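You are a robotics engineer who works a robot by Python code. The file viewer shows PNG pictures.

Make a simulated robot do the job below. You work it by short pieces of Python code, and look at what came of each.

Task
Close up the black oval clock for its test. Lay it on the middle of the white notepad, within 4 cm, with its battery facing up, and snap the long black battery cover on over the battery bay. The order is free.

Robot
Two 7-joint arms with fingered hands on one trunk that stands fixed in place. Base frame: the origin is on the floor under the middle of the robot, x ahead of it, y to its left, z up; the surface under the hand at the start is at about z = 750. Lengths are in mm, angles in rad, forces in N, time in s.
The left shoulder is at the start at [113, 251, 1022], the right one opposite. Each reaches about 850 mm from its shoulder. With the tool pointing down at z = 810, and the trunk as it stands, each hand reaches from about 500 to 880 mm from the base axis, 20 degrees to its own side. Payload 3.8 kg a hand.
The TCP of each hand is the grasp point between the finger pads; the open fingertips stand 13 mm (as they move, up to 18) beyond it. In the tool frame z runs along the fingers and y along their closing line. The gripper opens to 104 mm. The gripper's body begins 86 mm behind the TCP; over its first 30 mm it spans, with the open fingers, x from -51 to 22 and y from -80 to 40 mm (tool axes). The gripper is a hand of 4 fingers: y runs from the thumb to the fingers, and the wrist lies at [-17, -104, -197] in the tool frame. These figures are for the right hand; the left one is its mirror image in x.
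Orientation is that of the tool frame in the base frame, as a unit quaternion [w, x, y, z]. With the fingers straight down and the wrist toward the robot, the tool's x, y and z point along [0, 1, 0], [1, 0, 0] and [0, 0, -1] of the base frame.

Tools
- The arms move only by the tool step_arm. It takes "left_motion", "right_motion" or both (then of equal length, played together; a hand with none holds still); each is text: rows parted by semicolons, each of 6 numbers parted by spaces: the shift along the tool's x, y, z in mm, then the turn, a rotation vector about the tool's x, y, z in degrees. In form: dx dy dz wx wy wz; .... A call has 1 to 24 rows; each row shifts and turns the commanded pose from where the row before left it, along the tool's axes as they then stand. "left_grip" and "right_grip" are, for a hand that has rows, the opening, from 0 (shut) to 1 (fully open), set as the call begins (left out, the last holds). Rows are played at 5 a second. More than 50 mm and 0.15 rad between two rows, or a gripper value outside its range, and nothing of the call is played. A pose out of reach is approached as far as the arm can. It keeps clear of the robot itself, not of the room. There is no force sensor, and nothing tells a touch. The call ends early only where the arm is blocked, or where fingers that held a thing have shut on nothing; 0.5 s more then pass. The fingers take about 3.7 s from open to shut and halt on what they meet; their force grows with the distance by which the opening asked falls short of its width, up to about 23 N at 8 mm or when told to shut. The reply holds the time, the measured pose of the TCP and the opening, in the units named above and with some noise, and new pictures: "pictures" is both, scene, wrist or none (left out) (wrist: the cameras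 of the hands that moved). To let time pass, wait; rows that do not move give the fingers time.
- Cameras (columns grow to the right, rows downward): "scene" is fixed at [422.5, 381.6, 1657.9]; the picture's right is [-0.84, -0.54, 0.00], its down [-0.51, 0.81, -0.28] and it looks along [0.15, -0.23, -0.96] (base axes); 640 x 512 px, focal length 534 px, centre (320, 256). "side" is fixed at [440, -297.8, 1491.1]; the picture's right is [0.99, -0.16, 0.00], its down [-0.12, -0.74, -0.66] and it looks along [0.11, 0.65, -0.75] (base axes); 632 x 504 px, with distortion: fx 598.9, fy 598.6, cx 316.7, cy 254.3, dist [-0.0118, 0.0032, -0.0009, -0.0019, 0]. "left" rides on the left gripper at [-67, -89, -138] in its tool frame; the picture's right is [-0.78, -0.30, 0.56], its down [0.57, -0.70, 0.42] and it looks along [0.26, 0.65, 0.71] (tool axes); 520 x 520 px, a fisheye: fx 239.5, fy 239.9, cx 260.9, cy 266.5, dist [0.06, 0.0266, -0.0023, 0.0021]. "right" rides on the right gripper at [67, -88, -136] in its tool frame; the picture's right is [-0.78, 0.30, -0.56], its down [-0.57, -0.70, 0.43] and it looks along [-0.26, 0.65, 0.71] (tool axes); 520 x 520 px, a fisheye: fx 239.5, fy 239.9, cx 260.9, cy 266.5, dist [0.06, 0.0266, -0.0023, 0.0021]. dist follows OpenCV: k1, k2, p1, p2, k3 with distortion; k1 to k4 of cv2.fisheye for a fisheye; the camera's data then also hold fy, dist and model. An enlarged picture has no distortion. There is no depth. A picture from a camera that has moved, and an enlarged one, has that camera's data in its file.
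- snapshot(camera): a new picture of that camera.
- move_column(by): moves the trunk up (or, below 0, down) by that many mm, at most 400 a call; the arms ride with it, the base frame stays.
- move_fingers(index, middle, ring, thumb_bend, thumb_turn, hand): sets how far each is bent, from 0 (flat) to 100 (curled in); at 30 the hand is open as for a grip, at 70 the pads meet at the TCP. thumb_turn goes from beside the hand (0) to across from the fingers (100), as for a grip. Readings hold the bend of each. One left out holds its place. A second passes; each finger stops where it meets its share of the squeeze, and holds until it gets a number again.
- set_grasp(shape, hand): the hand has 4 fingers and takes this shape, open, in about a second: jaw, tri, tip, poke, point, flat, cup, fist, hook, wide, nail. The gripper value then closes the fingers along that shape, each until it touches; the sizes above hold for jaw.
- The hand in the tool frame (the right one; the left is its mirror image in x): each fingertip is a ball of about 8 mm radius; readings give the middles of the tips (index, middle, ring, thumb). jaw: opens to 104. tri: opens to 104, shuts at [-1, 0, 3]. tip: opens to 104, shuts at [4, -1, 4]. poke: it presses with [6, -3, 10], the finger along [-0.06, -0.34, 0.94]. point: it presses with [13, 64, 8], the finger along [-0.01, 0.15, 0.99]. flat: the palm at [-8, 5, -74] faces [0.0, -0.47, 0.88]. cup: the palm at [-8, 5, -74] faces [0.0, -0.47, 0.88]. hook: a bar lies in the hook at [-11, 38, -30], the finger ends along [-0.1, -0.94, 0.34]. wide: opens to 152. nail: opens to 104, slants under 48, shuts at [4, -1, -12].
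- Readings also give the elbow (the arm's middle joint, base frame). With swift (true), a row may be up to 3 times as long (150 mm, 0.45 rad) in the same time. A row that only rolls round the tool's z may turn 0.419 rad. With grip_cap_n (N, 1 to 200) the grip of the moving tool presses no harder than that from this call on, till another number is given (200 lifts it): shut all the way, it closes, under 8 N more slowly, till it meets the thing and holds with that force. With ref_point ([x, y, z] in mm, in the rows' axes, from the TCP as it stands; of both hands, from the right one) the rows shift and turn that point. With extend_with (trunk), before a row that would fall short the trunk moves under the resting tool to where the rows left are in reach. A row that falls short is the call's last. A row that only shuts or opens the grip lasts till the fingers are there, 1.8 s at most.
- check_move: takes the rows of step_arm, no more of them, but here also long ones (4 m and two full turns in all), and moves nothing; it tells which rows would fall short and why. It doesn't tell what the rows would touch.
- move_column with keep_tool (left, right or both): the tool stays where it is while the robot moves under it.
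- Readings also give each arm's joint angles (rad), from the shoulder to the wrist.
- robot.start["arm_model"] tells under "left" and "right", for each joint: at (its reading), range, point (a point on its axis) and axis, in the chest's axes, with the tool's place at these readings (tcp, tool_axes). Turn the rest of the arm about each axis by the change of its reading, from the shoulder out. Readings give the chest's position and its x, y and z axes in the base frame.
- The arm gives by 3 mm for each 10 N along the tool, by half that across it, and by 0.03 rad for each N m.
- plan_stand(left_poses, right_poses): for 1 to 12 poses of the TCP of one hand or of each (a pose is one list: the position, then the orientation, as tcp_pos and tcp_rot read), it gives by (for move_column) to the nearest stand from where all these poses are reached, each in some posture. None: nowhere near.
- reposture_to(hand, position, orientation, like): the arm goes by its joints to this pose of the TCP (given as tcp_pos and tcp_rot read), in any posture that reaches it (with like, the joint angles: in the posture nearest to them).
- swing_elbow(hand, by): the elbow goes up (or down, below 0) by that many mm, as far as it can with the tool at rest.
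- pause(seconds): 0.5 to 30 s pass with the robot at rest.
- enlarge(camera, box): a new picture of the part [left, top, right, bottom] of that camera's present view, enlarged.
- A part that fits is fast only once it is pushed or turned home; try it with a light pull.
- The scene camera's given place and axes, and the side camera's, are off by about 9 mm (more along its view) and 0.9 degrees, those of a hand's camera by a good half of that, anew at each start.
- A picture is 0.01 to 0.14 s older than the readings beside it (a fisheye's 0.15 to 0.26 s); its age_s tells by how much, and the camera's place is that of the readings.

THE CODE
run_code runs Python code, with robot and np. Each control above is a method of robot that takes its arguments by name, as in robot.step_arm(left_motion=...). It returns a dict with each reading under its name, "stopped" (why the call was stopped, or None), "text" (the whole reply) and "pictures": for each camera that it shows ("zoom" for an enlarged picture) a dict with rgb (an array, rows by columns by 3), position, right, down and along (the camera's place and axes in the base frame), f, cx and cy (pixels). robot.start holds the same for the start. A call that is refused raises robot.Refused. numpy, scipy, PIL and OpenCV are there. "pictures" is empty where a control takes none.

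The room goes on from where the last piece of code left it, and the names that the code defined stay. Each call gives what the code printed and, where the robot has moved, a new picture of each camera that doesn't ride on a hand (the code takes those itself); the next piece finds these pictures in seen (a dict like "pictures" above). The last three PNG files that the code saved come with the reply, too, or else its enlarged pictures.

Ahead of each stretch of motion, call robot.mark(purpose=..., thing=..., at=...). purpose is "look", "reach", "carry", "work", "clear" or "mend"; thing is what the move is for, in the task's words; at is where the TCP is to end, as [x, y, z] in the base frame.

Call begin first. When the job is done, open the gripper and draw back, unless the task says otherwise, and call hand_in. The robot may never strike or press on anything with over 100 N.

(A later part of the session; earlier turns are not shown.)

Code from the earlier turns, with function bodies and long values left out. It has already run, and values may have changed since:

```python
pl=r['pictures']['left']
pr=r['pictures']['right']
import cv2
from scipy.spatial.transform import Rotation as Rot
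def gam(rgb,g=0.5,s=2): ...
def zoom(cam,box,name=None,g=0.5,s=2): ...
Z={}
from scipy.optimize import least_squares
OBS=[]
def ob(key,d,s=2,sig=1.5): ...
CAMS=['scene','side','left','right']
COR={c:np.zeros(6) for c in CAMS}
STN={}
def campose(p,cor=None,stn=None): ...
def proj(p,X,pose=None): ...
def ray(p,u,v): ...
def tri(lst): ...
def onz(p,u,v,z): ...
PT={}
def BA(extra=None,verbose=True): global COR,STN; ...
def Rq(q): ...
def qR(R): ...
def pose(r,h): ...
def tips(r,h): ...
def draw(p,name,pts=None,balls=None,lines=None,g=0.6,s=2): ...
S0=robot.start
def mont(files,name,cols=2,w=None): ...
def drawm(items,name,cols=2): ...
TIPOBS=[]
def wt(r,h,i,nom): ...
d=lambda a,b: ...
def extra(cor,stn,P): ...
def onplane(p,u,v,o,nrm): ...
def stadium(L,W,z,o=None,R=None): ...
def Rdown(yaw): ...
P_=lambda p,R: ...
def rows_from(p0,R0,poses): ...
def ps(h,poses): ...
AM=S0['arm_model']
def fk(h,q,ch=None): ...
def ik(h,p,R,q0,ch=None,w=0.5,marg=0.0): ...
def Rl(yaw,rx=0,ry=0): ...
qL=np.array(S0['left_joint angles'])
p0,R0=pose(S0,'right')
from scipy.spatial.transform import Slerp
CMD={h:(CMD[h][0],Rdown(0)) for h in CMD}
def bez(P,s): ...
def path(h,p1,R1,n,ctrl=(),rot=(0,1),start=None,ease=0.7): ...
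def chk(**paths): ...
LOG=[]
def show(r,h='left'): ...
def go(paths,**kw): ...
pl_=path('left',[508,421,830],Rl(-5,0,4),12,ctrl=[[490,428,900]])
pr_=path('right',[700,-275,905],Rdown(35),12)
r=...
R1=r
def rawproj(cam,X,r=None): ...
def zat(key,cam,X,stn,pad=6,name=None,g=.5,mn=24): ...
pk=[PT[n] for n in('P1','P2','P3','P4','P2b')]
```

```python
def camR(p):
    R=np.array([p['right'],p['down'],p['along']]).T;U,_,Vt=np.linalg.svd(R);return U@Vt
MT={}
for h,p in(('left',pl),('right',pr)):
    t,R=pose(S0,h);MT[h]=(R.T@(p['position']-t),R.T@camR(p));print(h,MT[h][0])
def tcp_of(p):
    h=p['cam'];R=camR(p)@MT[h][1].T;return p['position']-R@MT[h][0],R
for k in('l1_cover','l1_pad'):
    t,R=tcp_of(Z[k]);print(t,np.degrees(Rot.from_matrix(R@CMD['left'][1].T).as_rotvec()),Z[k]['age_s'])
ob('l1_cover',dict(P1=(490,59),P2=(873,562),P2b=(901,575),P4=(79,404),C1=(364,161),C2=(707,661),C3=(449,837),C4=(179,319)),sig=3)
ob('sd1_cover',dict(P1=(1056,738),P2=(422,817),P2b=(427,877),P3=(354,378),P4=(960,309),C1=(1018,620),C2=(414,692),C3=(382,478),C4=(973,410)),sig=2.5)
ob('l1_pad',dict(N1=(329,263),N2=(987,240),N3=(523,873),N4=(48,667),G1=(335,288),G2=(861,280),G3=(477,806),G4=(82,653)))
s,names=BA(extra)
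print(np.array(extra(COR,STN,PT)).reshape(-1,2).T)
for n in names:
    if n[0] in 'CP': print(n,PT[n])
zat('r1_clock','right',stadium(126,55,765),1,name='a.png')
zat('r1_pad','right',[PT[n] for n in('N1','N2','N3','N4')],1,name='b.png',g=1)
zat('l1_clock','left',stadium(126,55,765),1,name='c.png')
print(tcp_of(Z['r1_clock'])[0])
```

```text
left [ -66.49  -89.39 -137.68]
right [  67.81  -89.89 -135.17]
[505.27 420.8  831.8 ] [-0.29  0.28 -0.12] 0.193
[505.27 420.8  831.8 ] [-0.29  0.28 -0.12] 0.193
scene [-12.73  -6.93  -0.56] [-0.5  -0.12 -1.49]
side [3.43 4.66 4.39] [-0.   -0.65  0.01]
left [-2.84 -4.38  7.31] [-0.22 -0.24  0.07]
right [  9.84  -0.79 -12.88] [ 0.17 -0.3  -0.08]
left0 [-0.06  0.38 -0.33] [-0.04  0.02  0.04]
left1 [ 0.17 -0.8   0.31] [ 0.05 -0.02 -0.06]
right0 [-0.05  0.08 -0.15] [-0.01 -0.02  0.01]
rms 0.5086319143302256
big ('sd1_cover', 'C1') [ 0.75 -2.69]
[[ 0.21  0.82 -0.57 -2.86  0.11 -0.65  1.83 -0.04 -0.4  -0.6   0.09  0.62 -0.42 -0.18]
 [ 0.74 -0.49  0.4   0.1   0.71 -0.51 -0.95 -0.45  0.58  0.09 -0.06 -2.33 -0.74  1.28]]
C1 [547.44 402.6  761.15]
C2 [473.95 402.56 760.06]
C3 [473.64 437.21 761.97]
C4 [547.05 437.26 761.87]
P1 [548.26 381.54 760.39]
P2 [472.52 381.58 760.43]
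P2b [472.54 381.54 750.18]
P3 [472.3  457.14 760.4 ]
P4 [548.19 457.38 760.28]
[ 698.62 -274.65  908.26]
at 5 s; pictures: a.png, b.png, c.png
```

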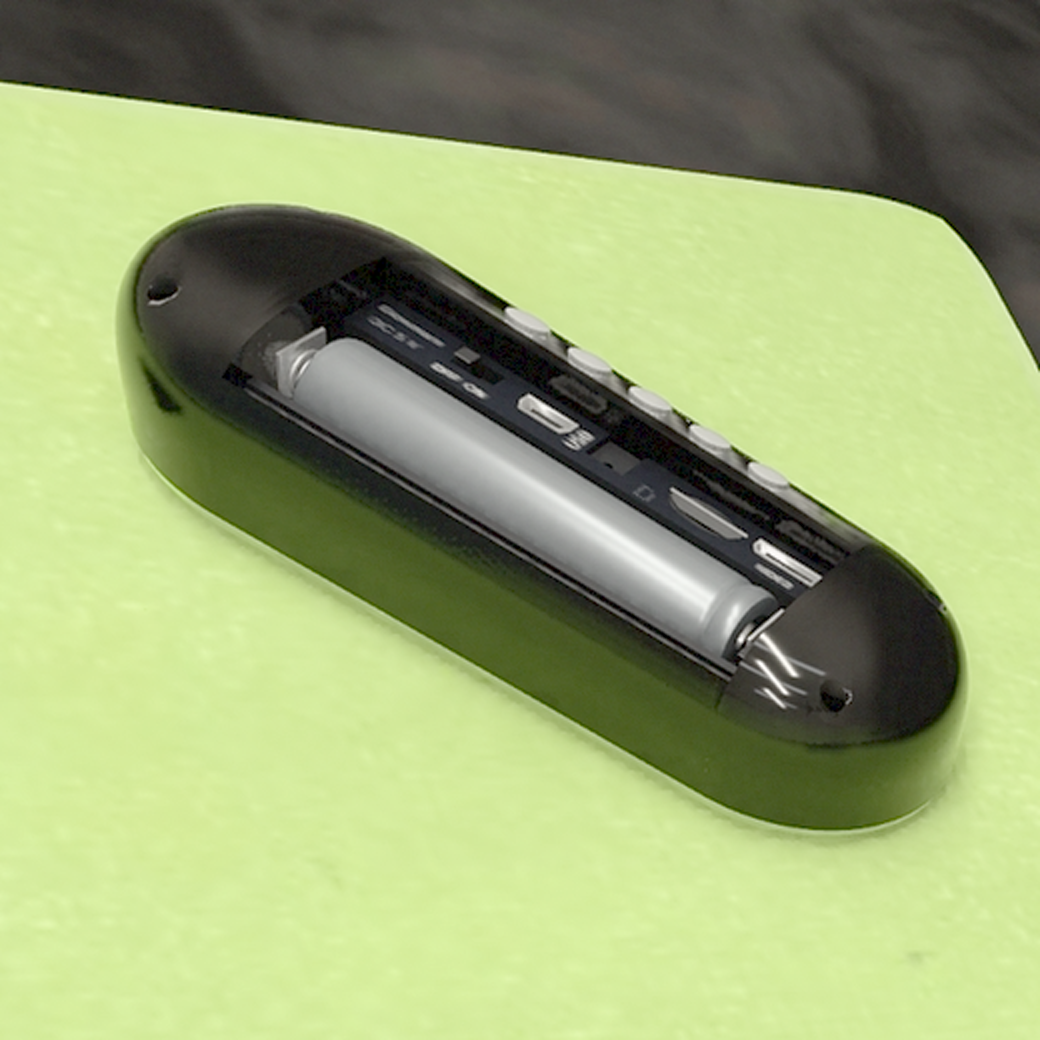

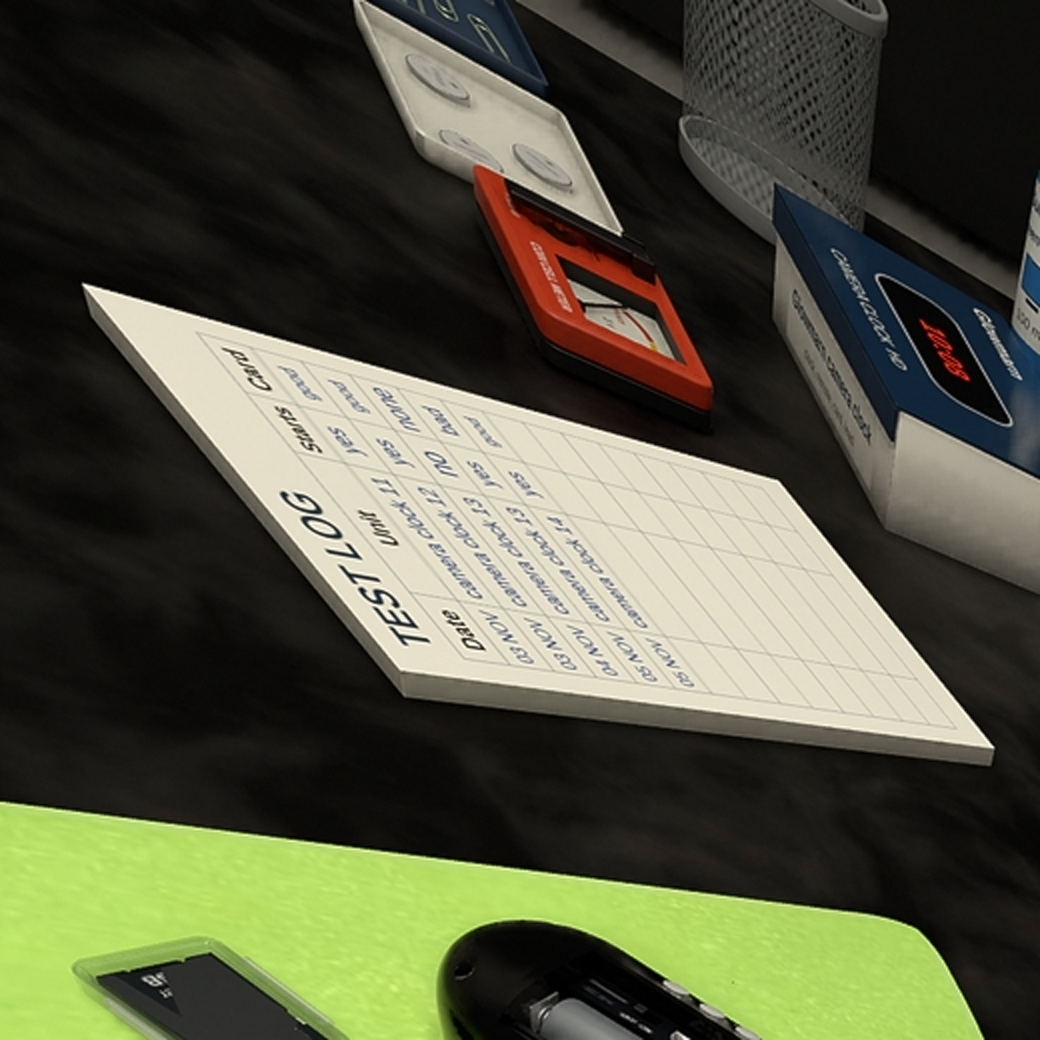

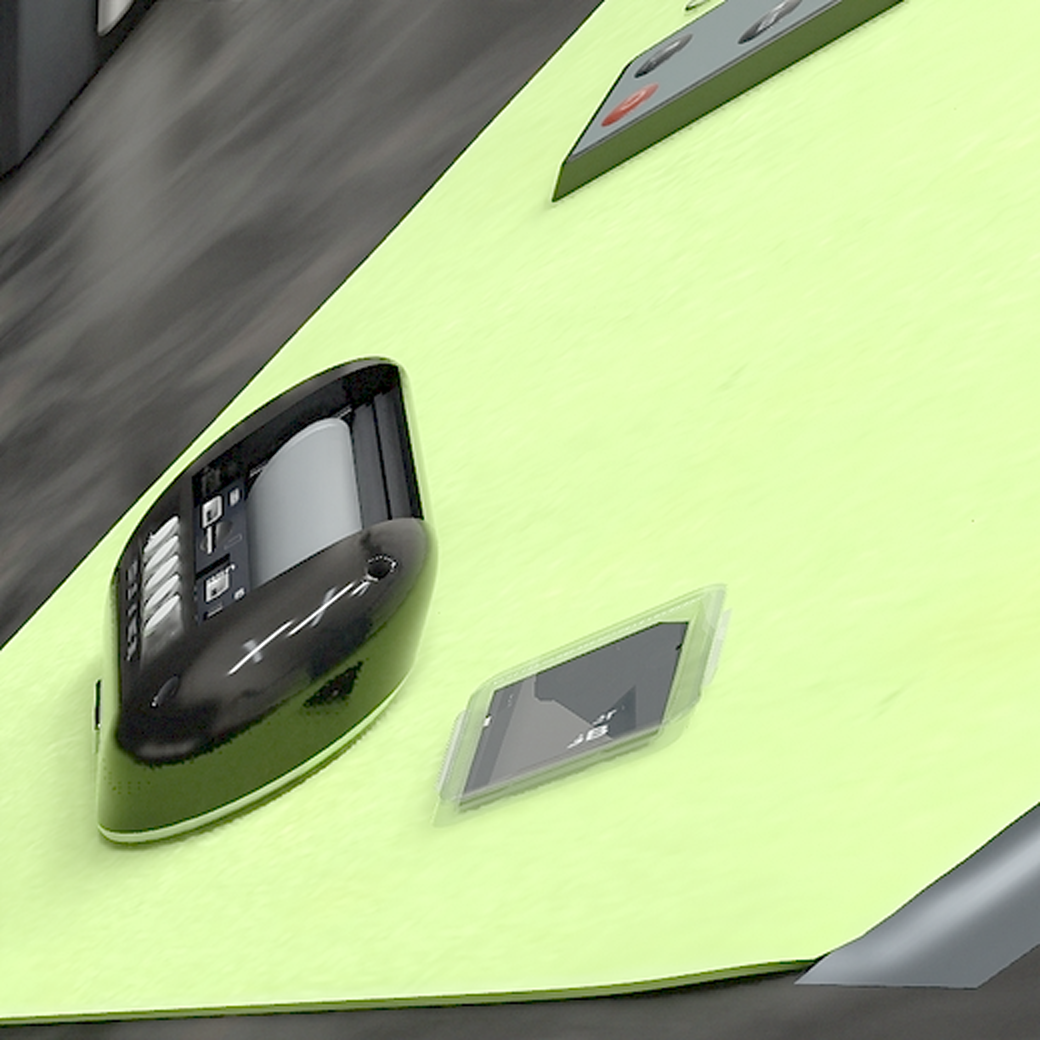

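```python
ob('r1_pad',dict(N1=(994,747),N2=(401,670),N3=(82,283),N4=(779,481),G1=(956,729),G2=(465,660),G3=(196,333)))
ob('r1_clock',dict(B1=(528,321),B2=(590,360),B3=(651,399),B4=(710,437),B5=(768,475),H=(608,466)),sig=2.5)
ob('r1_clock',dict(S2=(163,291),S4=(835,695),K1=(385,257),K4=(222,376)),sig=4)
ob('l1_clock',dict(S1=(167,692),S2=(379,568),K2=(192,474),K3=(399,366),K4=(424,522)),sig=4)
def BA(extra=None,verbose=True):
    global COR,STN
    names=sorted({o[1] for o in OBS})
    names=[n for n in names if sum(o[1]==n for o in OBS)>1]
    stns=sorted({Z[o[0]]['stn'] for o in OBS if Z[o[0]]['cam'] in('left','right')})
    X0=[tri([(Z[o[0]],o[2],o[3]) for o in OBS if o[1]==n]) for n in names]
    x0=np.r_[np.concatenate([COR[c] for c in CAMS]),np.zeros(6*len(stns)),np.concatenate(X0)]
    def unpack(x):
        cor={c:x[6*i:6*i+6] for i,c in enumerate(CAMS)}
        stn={s:x[24+6*i:30+6*i] for i,s in enumerate(stns)}
        P={n:x[24+6*len(stns)+3*i:27+6*len(stns)+3*i] for i,n in enumerate(names)}
        return cor,stn,P
    obs=[o for o in OBS if o[1] in names]
    def res(x):
        cor,stn,P=unpack(x); r=[]
        poses={k:campose(Z[k],cor,stn) for k in {o[0] for o in obs}}
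        for k,n,u,v,s in obs: r+=list((proj(Z[k],P[n],poses[k])[0]-[u,v])/s)
        for c in CAMS:
            s=np.array([9,9,12,.012,.012,.012])*(1 if c in('scene','side') else .55)
            r+=list(cor[c]/s)
        for s in stns: r+=list(stn[s]/np.array([1.2,1.2,1.2,.003,.003,.003]))
        zs=np.array([P[n][2] for n in names if n[0] in 'NG' and len(n)==2]); r+=list((zs-zs.mean())/.15)
        zs=np.array([P[n][2] for n in ('P1','P2','P3','P4')]); r+=list((zs-zs.mean())/.2)
        r+=[(np.linalg.norm(P['N1']-P['N2'])-210)/.2,(np.linalg.norm(P['N3']-P['N2'])-148)/.2]
        if extra: r+=list(extra(cor,stn,P))
        return np.array(r)
    sc=np.r_[np.tile([1,1,1,.002,.002,.002],4+len(stns)),np.ones(3*len(names))]
    s=least_squares(res,x0,x_scale=sc,loss='soft_l1',f_scale=2)
    COR,STN,P=unpack(s.x); PT.update(P)
    if verbose:
        for c in CAMS: print(c,COR[c][:3],np.degrees(COR[c][3:]))
        for c in stns: print(c,STN[c][:3],np.degrees(STN[c][3:]))
        r=s.fun[:2*len(obs)].reshape(-1,2); print('rms',np.sqrt((r**2).mean()))
        for o,e in zip(obs,r):
            if np.abs(e).max()>2: print('big',o[:2],e)
    return s,names
TIPOBS=[(k,X,u,v,sg*(2.5 if k[0]=='s' else 1.3)) for k,X,u,v,sg in TIPOBS]
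T1=tips(R1,'left')
TIPOBS+=[('sd1_cover',T1[3],212/2,165/2,6),('sd1_cover',T1[0],1067/2,195/2,6)]
s,names=BA(extra)
print(np.array(extra(COR,STN,PT)).reshape(-1,2).T)
for n in names:
    if n[0] in 'CPKN': print(n,PT[n])
def ballbox(c,r=13): return [c+r*np.array(v) for v in[(1,0,0),(-1,0,0),(0,1,0),(0,-1,0),(0,0,1),(0,0,-1)]]
zat('l1_i','left',ballbox(T1[0]),1);zat('l1_t','left',ballbox(T1[3]),1)
zat('s1_i','side',ballbox(T1[0]),1);zat('s1_t','side',ballbox(T1[3]),1)
drawm([(k,dict(balls=T1[[0,3]])) for k in('l1_i','l1_t','s1_i','s1_t')],'a.png')
```

```text
scene [-11.86  -6.06  -0.75] [-0.47 -0.19 -1.46]
side [2.95 5.35 4.54] [ 0.07 -0.63 -0.02]
left [-2.79 -4.38  7.12] [-0.24 -0.28  0.13]
right [  9.38  -0.44 -12.58] [ 0.26 -0.17 -0.1 ]
left0 [-0.27  0.31 -0.9 ] [-0.05 -0.02  0.02]
left1 [ 0.22 -1.02  0.24] [ 0.02 -0.11 -0.08]
right0 [-0.35  0.06 -1.32] [-0.01 -0.06  0.08]
right1 [ 0.06  0.35 -0.17] [ 0.03  0.02 -0.04]
rms 0.4819814787212918
big ('sd_clock', 'K4') [ 1.6  -2.68]
big ('sd1_cover', 'C1') [ 0.77 -2.74]
[[ 0.37  0.89 -0.22 -2.07 -0.01 -0.6   1.41  0.14  0.01 -0.26  0.06  0.22 -0.03  0.07 -0.68 -1.38]
 [ 0.51 -0.43  0.28 -0.15  0.56 -0.32 -0.56 -0.04  0.37 -0.2  -0.34 -1.21 -0.1   0.76 -1.03 -0.86]]
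C1 [547.45 403.   761.53]
C2 [473.97 402.94 760.34]
C3 [473.65 437.63 762.23]
C4 [547.06 437.68 762.25]
K1 [662.    54.85 786.65]
K2 [711.79  -0.12 786.7 ]
K3 [685.98 -23.85 781.15]
K4 [635.63  30.51 780.92]
N1 [853.68 253.23 757.88]
N2 [651.18 197.73 757.88]
N3 [611.88 340.46 757.86]
N4 [814.82 396.   757.89]
P1 [548.27 381.94 760.71]
P2 [472.52 381.94 760.74]
P2b [472.55 381.89 750.48]
P3 [472.29 457.6  760.7 ]
P4 [548.22 457.83 760.61]
at 5 s; pictures: a.png
```

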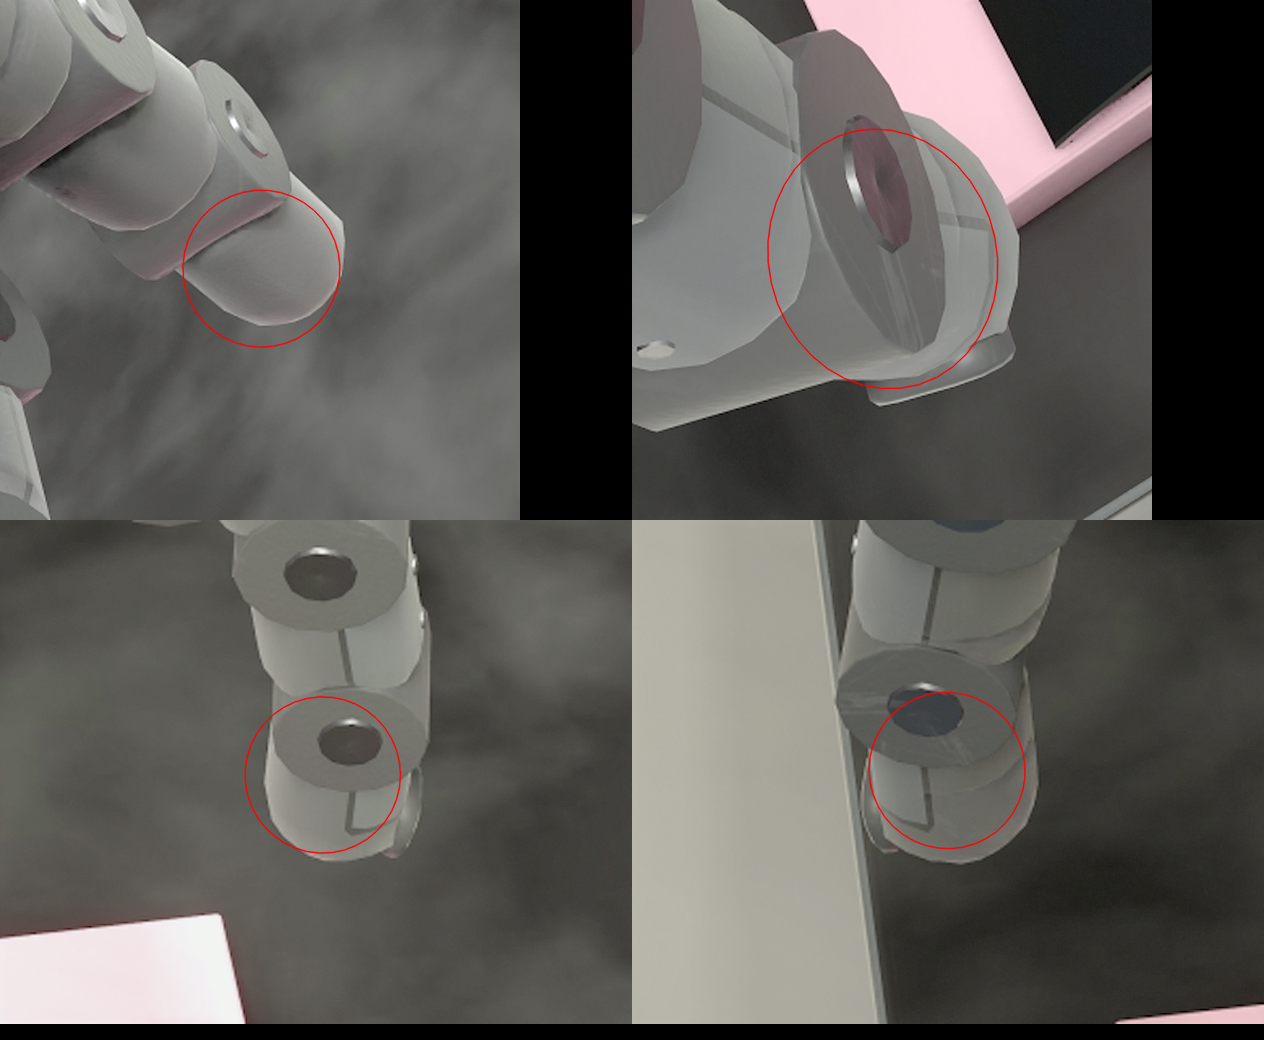

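```python
Ti=tri([(Z['l1_i'],268,248),(Z['s1_i'],341,265)]);Tt=tri([(Z['l1_t'],272,243),(Z['s1_t'],326,263)])
print(Ti,Tt,np.linalg.norm(Ti-Tt),T1[[0,3]])
pc,Rcm=CMD['left']
print('in commanded frame',Rcm.T@(Ti-pc),Rcm.T@(Tt-pc))
for k,X in(('l1_i',Ti),('s1_i',Ti),('l1_t',Tt),('s1_t',Tt)): print(proj(Z[k],X))
print('cover far end')
for uv in [(179,319),(210,282),(250,242),(290,205),(325,178),(350,163),(364,161)]:
    print(onplane(Z['l1_cover'],uv[0]/2,uv[1]/2,(PT['C1']+PT['C4'])/2,np.array([1,0,0])))
for uv in [(172,346),(210,311),(250,274),(300,234),(350,198),(385,180),(412,176)]:
    print(onplane(Z['l_cover'],uv[0]/2,uv[1]/2,(PT['C1']+PT['C4'])/2,np.array([1,0,0])))
print('rib ends/notch')
for a,b,c,e in [((451,367),(327,293),(296,280),(923,499)),((836,637),(574,654),(518,665),(472,550)),((564,621),(328,556),(309,538),(680,455))]:
    print(tri([(Z['sc_cover'],a[0]/2,a[1]/2),(Z['l_cover'],b[0]/2,b[1]/2),(Z['l1_cover'],c[0]/2,c[1]/2),(Z['sd1_cover'],e[0]/2,e[1]/2)]))
```

```text
[553.78 405.3  826.88] [456.84 424.09 828.59] 98.76755124909826 [[552.1  406.92 827.13]
 [456.23 425.13 829.93]]
in commanded frame [-11.84  46.98   2.3 ] [ -1.48 -51.24   1.31]
[[267.81 247.96]]
[[340.92 265.18]]
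[[266.32 238.62]]
[[322.51 265.9 ]]
cover far end
[547.25 437.57 762.16]
[547.25 430.09 764.28]
[547.25 421.77 765.49]
[547.25 414.04 766.11]
[547.25 408.07 765.65]
[547.25 404.37 764.54]
[547.25 403.07 762.72]
[547.25 437.7  761.61]
[547.25 431.45 763.17]
[547.25 424.96 764.81]
[547.25 417.45 765.77]
[547.25 410.33 766.04]
[547.25 405.89 765.01]
[547.25 403.15 762.53]
rib ends/notch
[537.78 418.78 766.57]
[482.69 418.88 766.75]
[510.34 435.21 763.08]
at 5 s; pictures: none, as the robot has not moved
```

```python
gi=np.array([-11.3,41.7,3.0]);gt=np.array([-1.9,-45.9,2.0]);gm=(gi+gt)/2
ya=(gi-gt)/np.linalg.norm(gi-gt);xa=np.cross(ya,[0,0,1]);xa/=np.linalg.norm(xa);Gp=np.array([xa,ya,np.cross(xa,ya)]).T
Rpick=Rl(0.2,0,-4)@Gp.T
GC=np.array([510.5,420.0,767.9])
ppick=GC-Rpick@gm;print(ppick)
pl_=path('left',ppick+[0,0,4],Rpick,7,ctrl=[ppick+[0,0,35]],rot=(0,.8))
if chk(left=pl_):
    robot.mark(purpose='reach',thing='long black battery cover',at=ppick.round(0).tolist())
    R2=go(dict(left=pl_))
def tipviews(n,Ti,Tt,name='a.png'):
    zat(f'l{n}_i','left',ballbox(Ti,15),n);zat(f'l{n}_t','left',ballbox(Tt,15),n)
    zat(f's{n}_i','side',ballbox(Ti),n);zat(f's{n}_t','side',ballbox(Tt),n)
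    drawm([(k,dict(balls=[Ti,Tt])) for k in(f'l{n}_i',f'l{n}_t',f's{n}_i',f's{n}_t')],name)
pc,Rcm=CMD['left']
Ti2=pc+Rcm@[-11.84,46.98,2.3];Tt2=pc+Rcm@[-1.48,-51.24,1.31];print(Ti2,Tt2)
tipviews(2,Ti2,Tt2)
zat('l2_cover','left',pk,2,name='b.png',g=.45)
zat('l2_pad','left',[PT[n] for n in('N1','N2','N3','N4')],2,name='c.png',g=1)
```

```text
[511.83 426.95 769.94]
left 7 max 13.6 0.07
every row is in reach
left fingertips at the last pose, as now bent (base frame): [[559.0, 421.0, 772.0], [506.0, 440.0, 820.0], [500.0, 459.0, 827.0], [461.0, 421.0, 772.0]]
t 6.4 stopped None left [509.7 425.6 775.3] err [-2.13 -1.35  1.36] [ 0.13  0.12 -0.1 ] gap 83.9 bend [39.0, 93.0, 95.0, 38.0, 99.0]
 tips tool [[-10.7, 47.3, 4.5], [10.7, -2.6, -45.9], [29.8, -6.6, -54.0], [-0.8, -49.8, 2.5]] 
 tips base [[557.9, 419.8, 771.6], [505.5, 439.0, 820.4], [499.4, 458.1, 827.1], [460.3, 419.2, 772.8]] 
 q [0.037, 1.316, 0.209, 2.149, 1.009, -1.134, 0.698] elbow [125.5, 560.4, 942.1] chest [97.3, 1.0, 1025.5]
[559.85 420.25 772.66] [461.08 419.72 772.54]
at 6 s; pictures: scene, side, a.png, b.png, c.png
```

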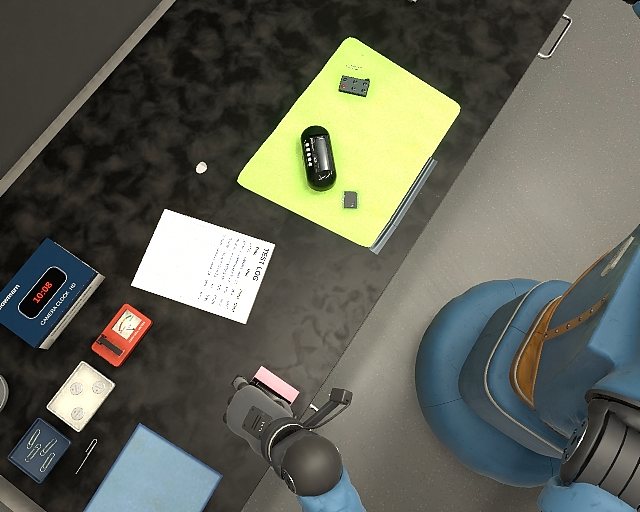

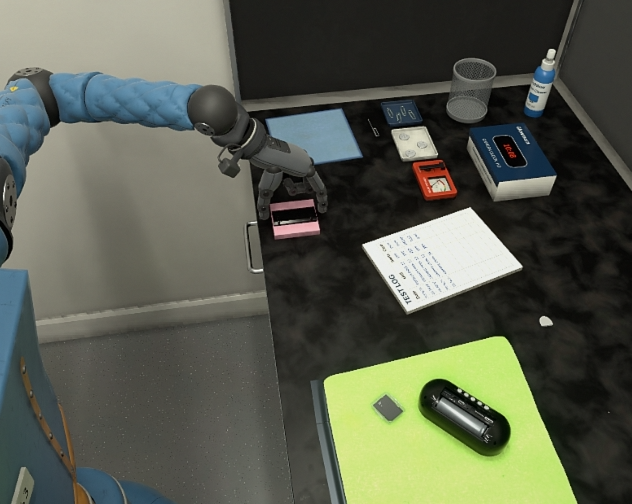

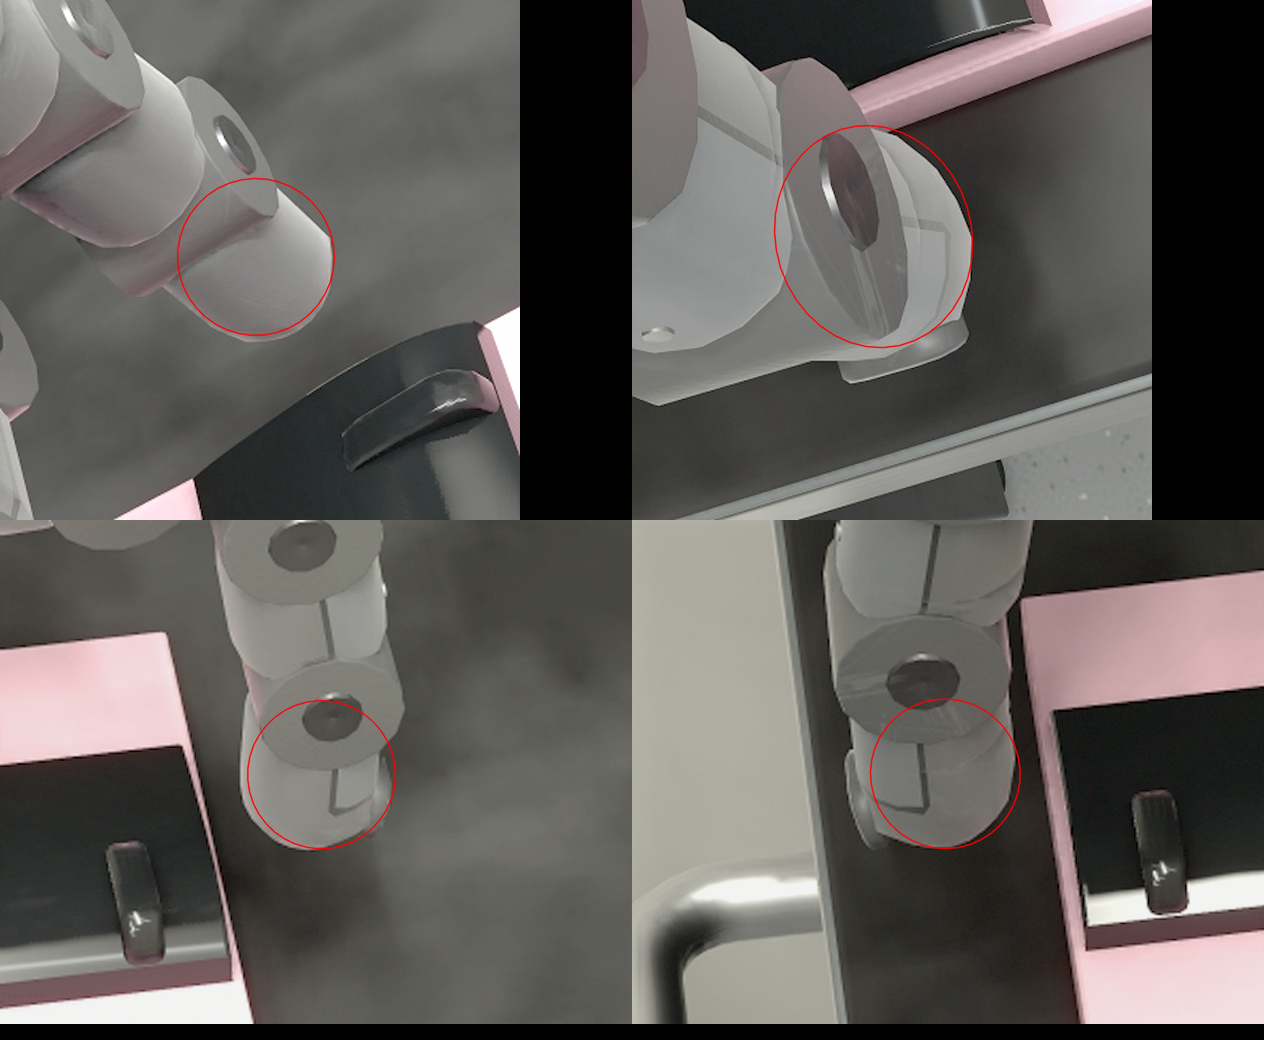

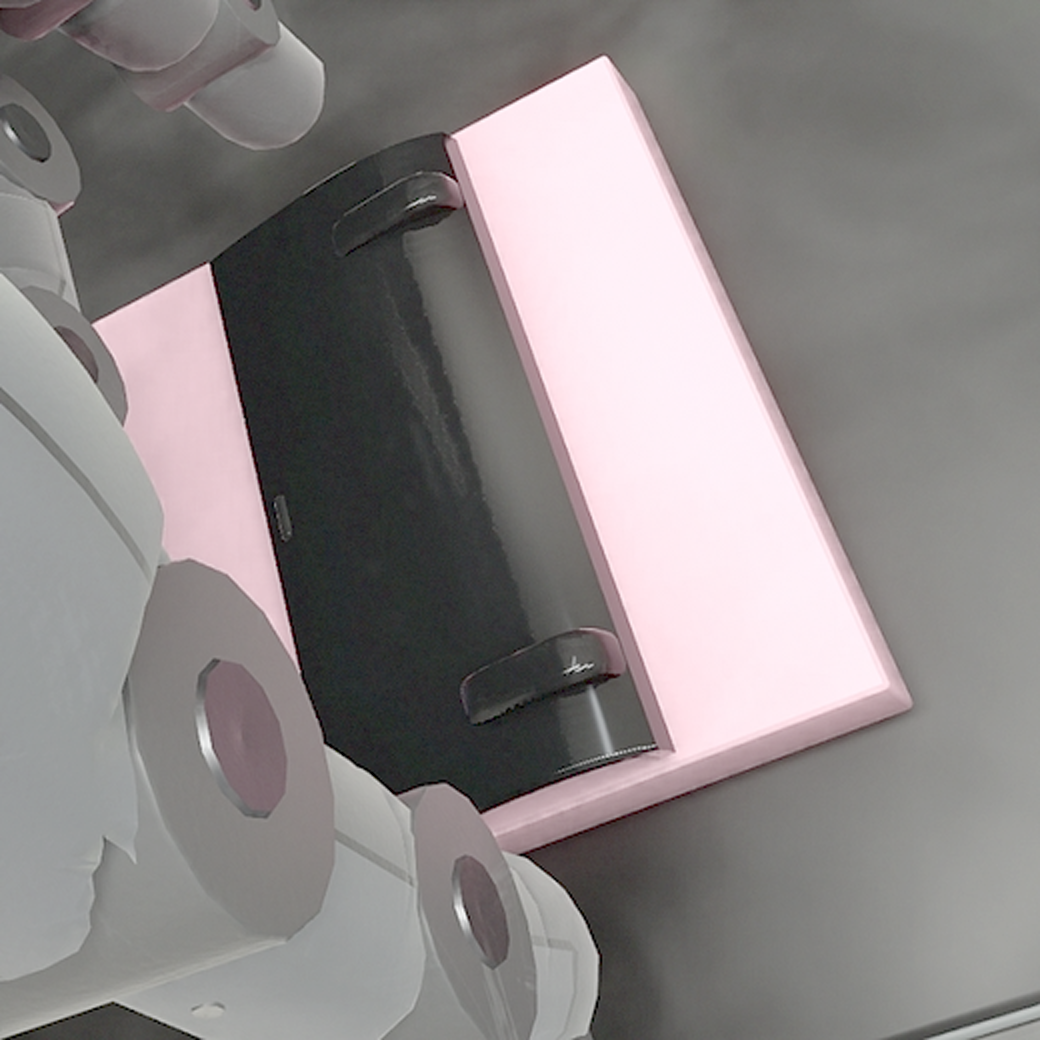

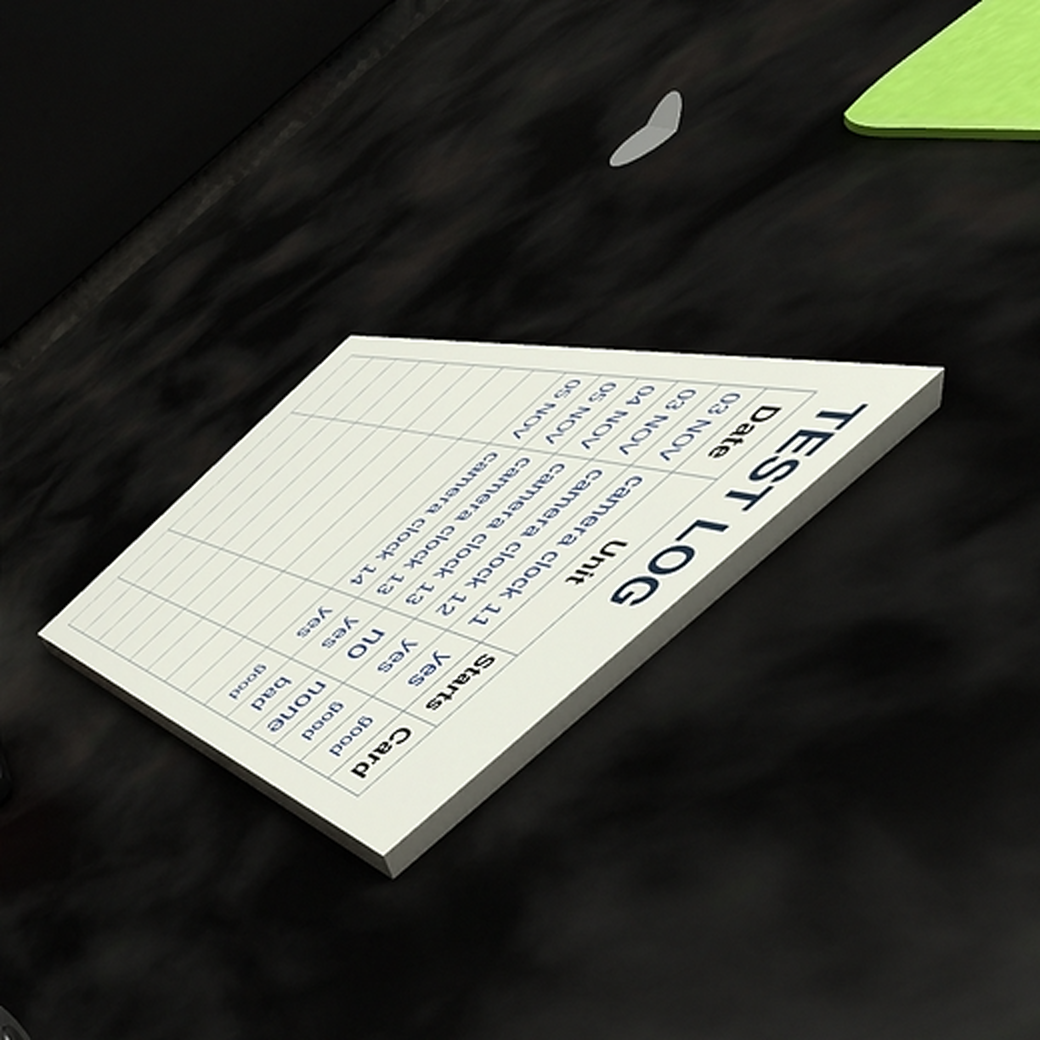

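```python
def fitstn(stn):
    obs=[o for o in OBS if Z[o[0]]['stn']==stn and o[1] in PT]
    def res(x):
        r=[]
        for k,n,u,v,s in obs: r+=list((proj(Z[k],PT[n],campose(Z[k],COR,{stn:x}))[0]-[u,v])/s)
        return np.r_[r,x/np.array([1.2,1.2,1.2,.003,.003,.003])]
    s=least_squares(res,np.zeros(6),x_scale=[1,1,1,.002,.002,.002],loss='soft_l1',f_scale=2)
    STN[stn]=s.x;print(stn,s.x[:3],np.degrees(s.x[3:]),'res',s.fun[:-6].round(1))
ob('l2_cover',dict(P1=(606,55),P2=(891,687),P2b=(914,707),C1=(447,133),C2=(674,751),C4=(210,262)),sig=3)
ob('l2_pad',dict(N1=(352,336),N2=(944,367),N3=(384,855),N4=(37,633),G1=(352,356),G2=(817,391),G3=(357,797),G4=(68,625)))
fitstn('left2')
Ti=tri([(Z['l2_i'],254,264),(Z['s2_i'],313,257)]);Tt=tri([(Z['l2_t'],241,238),(Z['s2_t'],306,252)])
print(Ti,Tt,np.linalg.norm(Ti-Tt),Ti-Ti2,Tt-Tt2)
for uv in [(210,262),(260,222),(305,193),(350,166),(400,143),(430,134)]:
    print(onplane(Z['l2_cover'],uv[0]/2,uv[1]/2,(PT['C1']+PT['C4'])/2,np.array([1,0,0])))
```

```text
left2 [-0.12 -0.63 -1.53] [-0.02  0.01 -0.02] res [-0.4 -0.7 -0.2 -0.3  0.5 -0.1  0.5  1.2 -1.1  0.3 -0.5 -0.3 -1.1 -0.1  0.8  0.2  0.6  0.2  0.3  0.4 -0.8  0.2 -0.1  0.2  1.1 -1.1 -0.2  0.1]
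[559.11 420.13 772.97] [460.36 419.47 773.12] 98.74916658139625 [-0.74 -0.12  0.31] [-0.72 -0.25  0.58]
[547.25 437.8  761.67]
[547.25 428.62 764.27]
[547.25 421.43 765.25]
[547.25 414.64 765.84]
[547.25 407.93 765.23]
[547.25 404.38 764.01]
at 6 s; pictures: none, as the robot has not moved
```

```python
pc,Rcm=CMD['left']
pg=pc+[0.7,0.2,-4.6]
go(dict(left=path('left',pg,Rcm,2)))
R3=go(dict(left=[(pg,Rcm)]),left_grip=0.0,grip_cap_n=6)
zat('l3_cover','left',pk,3,name='b.png',g=.45)
zat('sd3_cover','side',pk,3,pad=16,name='a.png',g=.6)
zat('l3_pad','left',[PT[n] for n in('N1','N2','N3','N4')],3,name='c.png',g=1)
```

```text
t 7.0 stopped None left [510.9 426.3 768.7] err [-1.63 -0.85 -0.64] [ 0.13  0.12 -0.19] gap 83.9 bend [39.0, 93.0, 95.0, 38.0, 99.0]
 tips tool [[-10.7, 47.3, 4.5], [10.7, -2.6, -45.9], [29.8, -6.6, -54.0], [-0.8, -49.8, 2.5]] 
 tips base [[559.1, 420.5, 765.0], [506.7, 439.7, 813.8], [500.6, 458.8, 820.5], [461.5, 420.0, 766.2]] 
 q [0.038, 1.312, 0.194, 2.142, 1.0, -1.121, 0.696] elbow [121.6, 565.5, 940.2] chest [97.3, 1.0, 1025.5]
t 8.5 stopped None left [509.4 427.  770.3] err [-3.13 -0.15  0.96] [ 0.13  0.12 -0.19] gap 67.9 bend [44.0, 97.0, 98.0, 43.0, 100.0]
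 tips tool [[-10.4, 41.4, 4.1], [11.8, -3.0, -50.8], [29.9, -7.4, -59.5], [1.0, -43.3, 2.7]] 
 tips base [[551.7, 420.9, 767.0], [504.7, 441.8, 820.2], [498.3, 459.9, 827.6], [466.3, 423.2, 767.5]] 
 q [0.04, 1.314, 0.194, 2.142, 1.0, -1.122, 0.698] elbow [121.6, 565.5, 940.2] chest [97.1, 0.9, 1025.5]
at 9 s; pictures: scene, side, b.png, a.png, c.png
```

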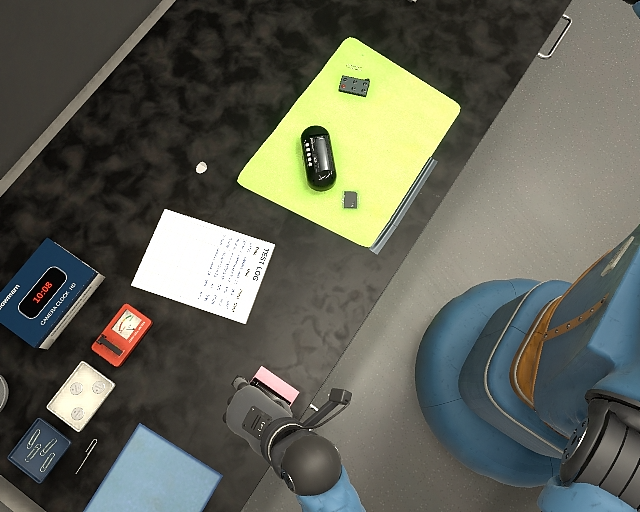

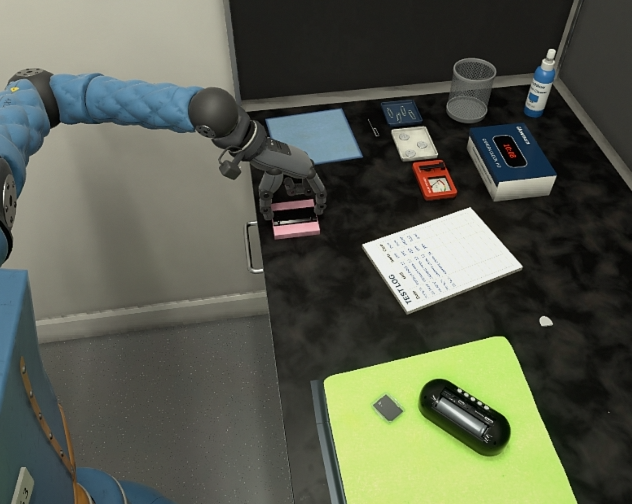

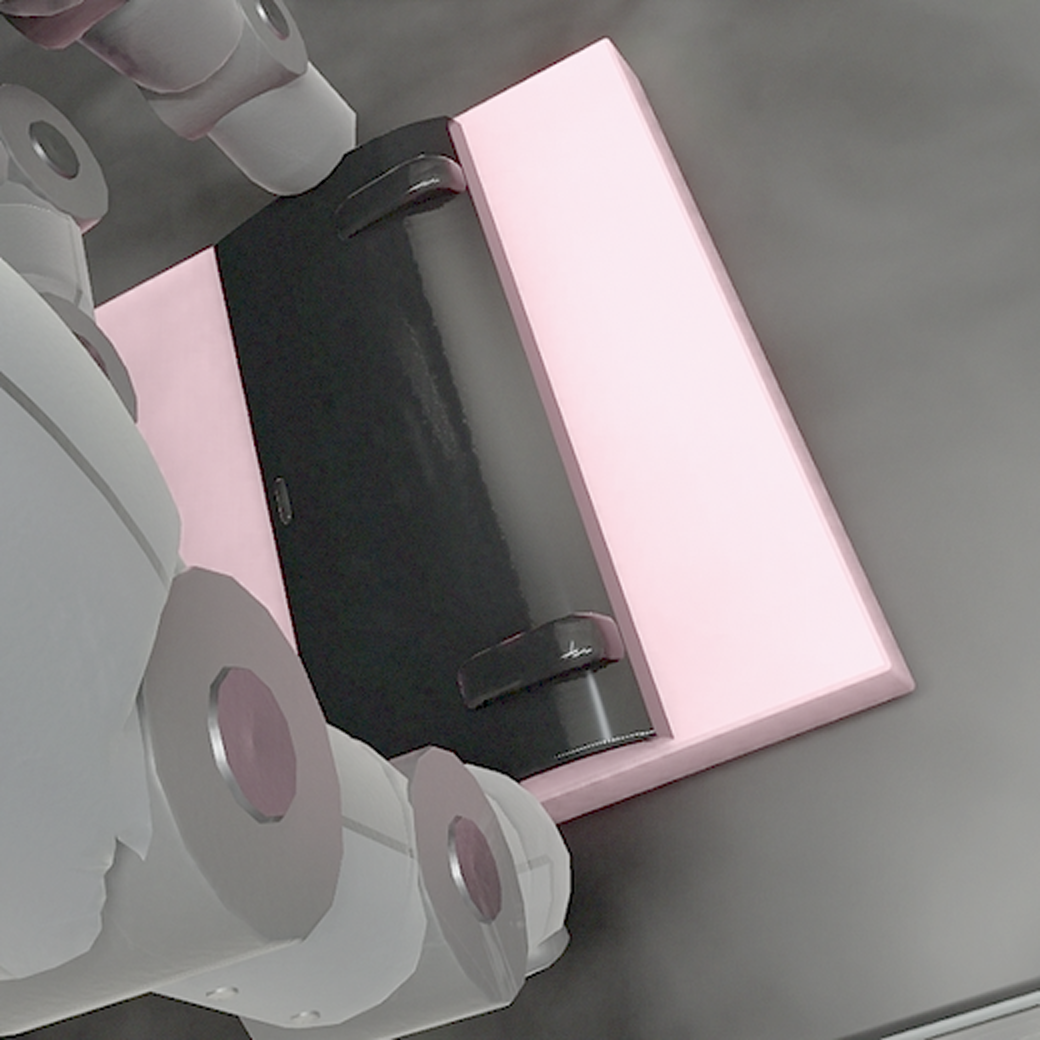

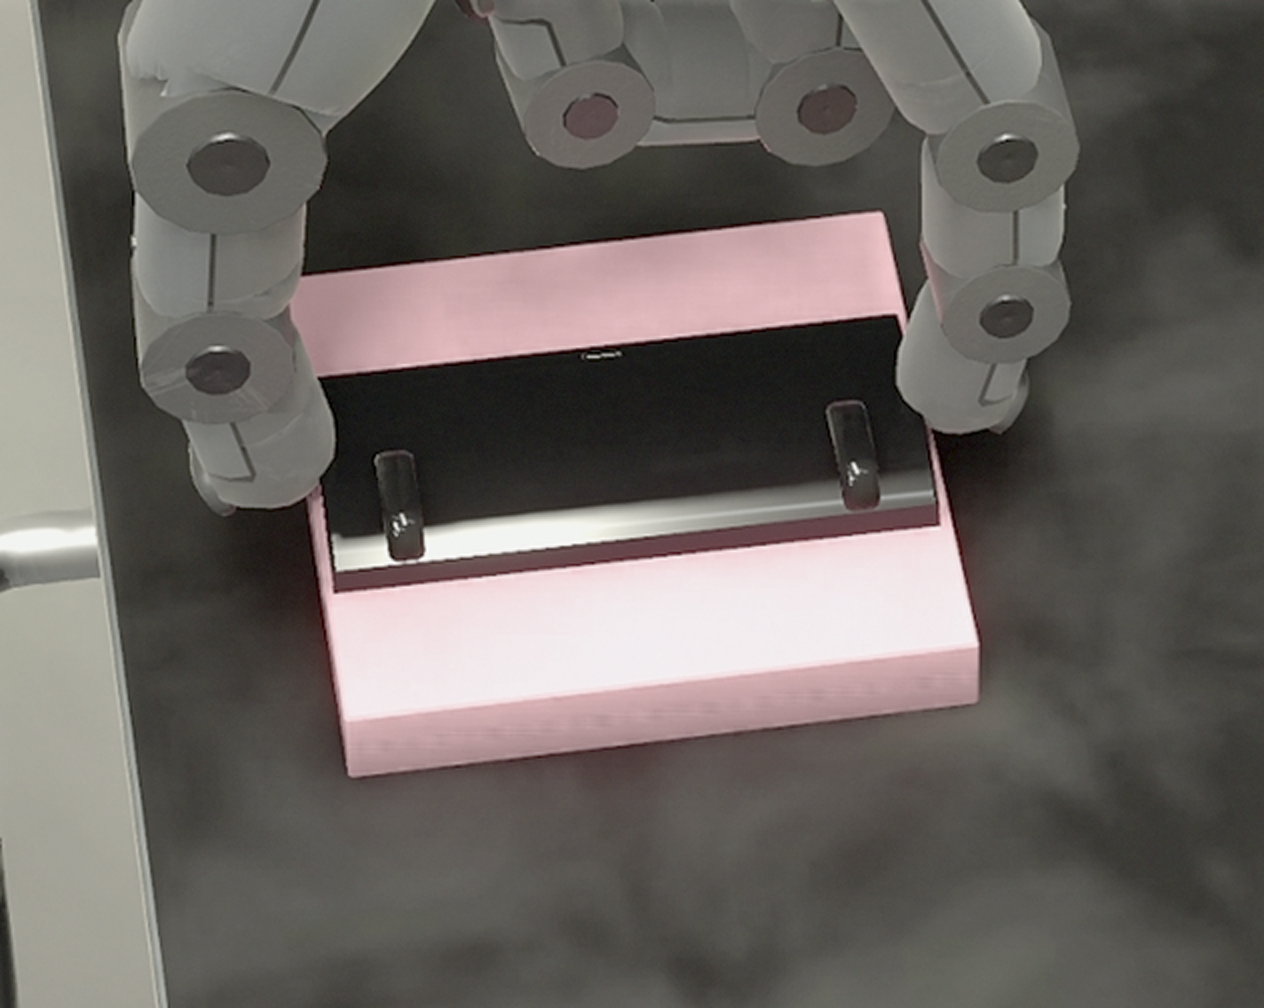

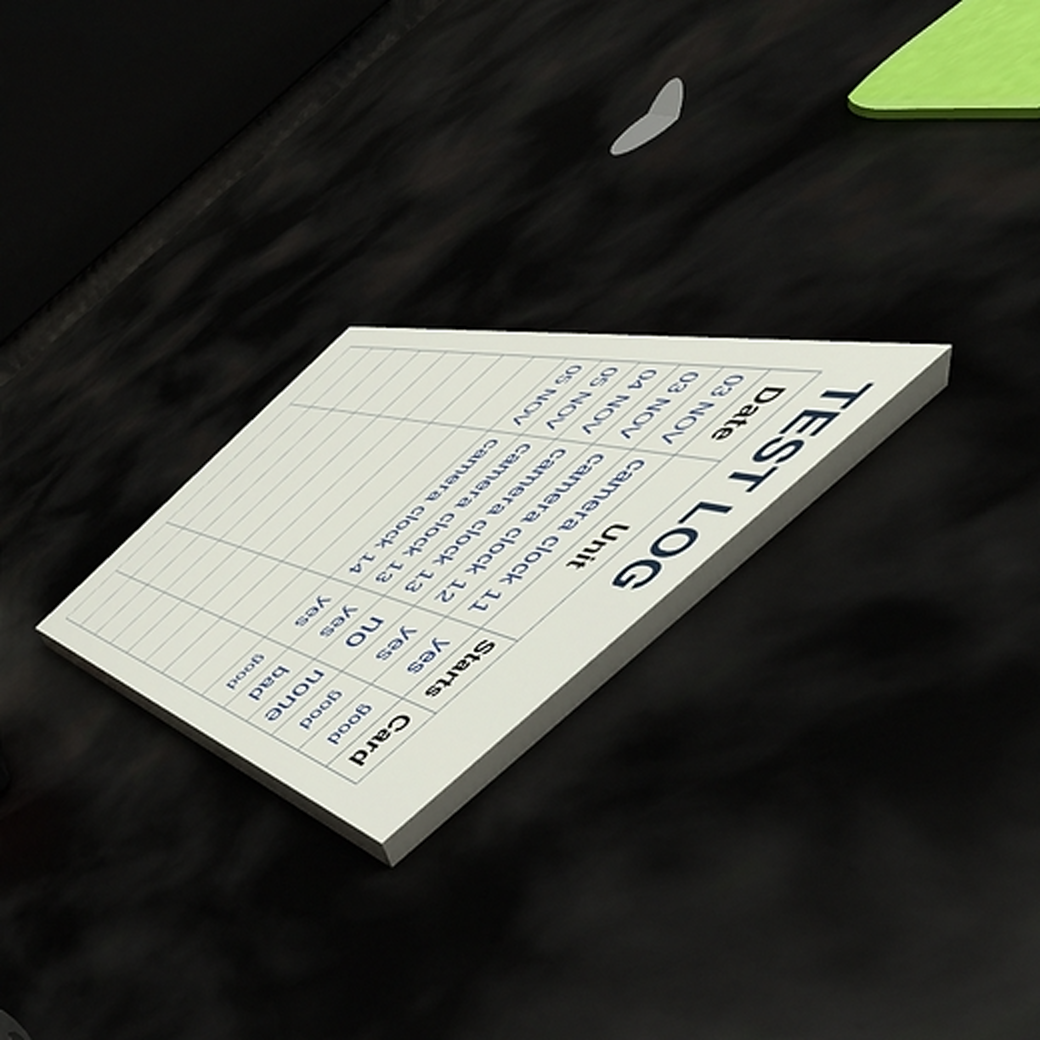

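```python
PG=(pg.copy(),Rcm.copy())
robot.mark(purpose='carry',thing='long black battery cover',at=[680,18,797])
R4=go(dict(left=path('left',pg+[0,0,30],Rcm,5)))
pk4=[p+[0,0,30] for p in pk]
zat('l4_cover','left',pk4,4,name='b.png',g=.45)
zat('sd4_cover','side',pk+pk4,4,pad=12,name='a.png',g=.6)
```

```text
t 9.7 stopped stopped in row 4 (left hand): the held thing left the tool; the commanded pose is now the measured one left [510.5 425.8 798.4] err [-2.03 -1.35 -0.94] [ 0.29  0.13 -0.1 ] gap 39.7 bend [57.0, 93.0, 95.0, 54.0, 100.0]
 tips tool [[-9.2, 24.8, 4.2], [11.2, -3.8, -45.7], [30.2, -7.2, -54.7], [-0.3, -30.1, 3.0]] 
 tips base [[536.2, 419.1, 794.9], [505.1, 439.4, 843.3], [499.6, 458.5, 851.0], [480.6, 422.0, 795.4]] 
 q [0.07, 1.347, 0.234, 2.155, 1.063, -1.171, 0.7] elbow [132.0, 566.3, 954.5] chest [97.3, 0.9, 1025.5]
at 11 s; pictures: scene, side, b.png, a.png
```

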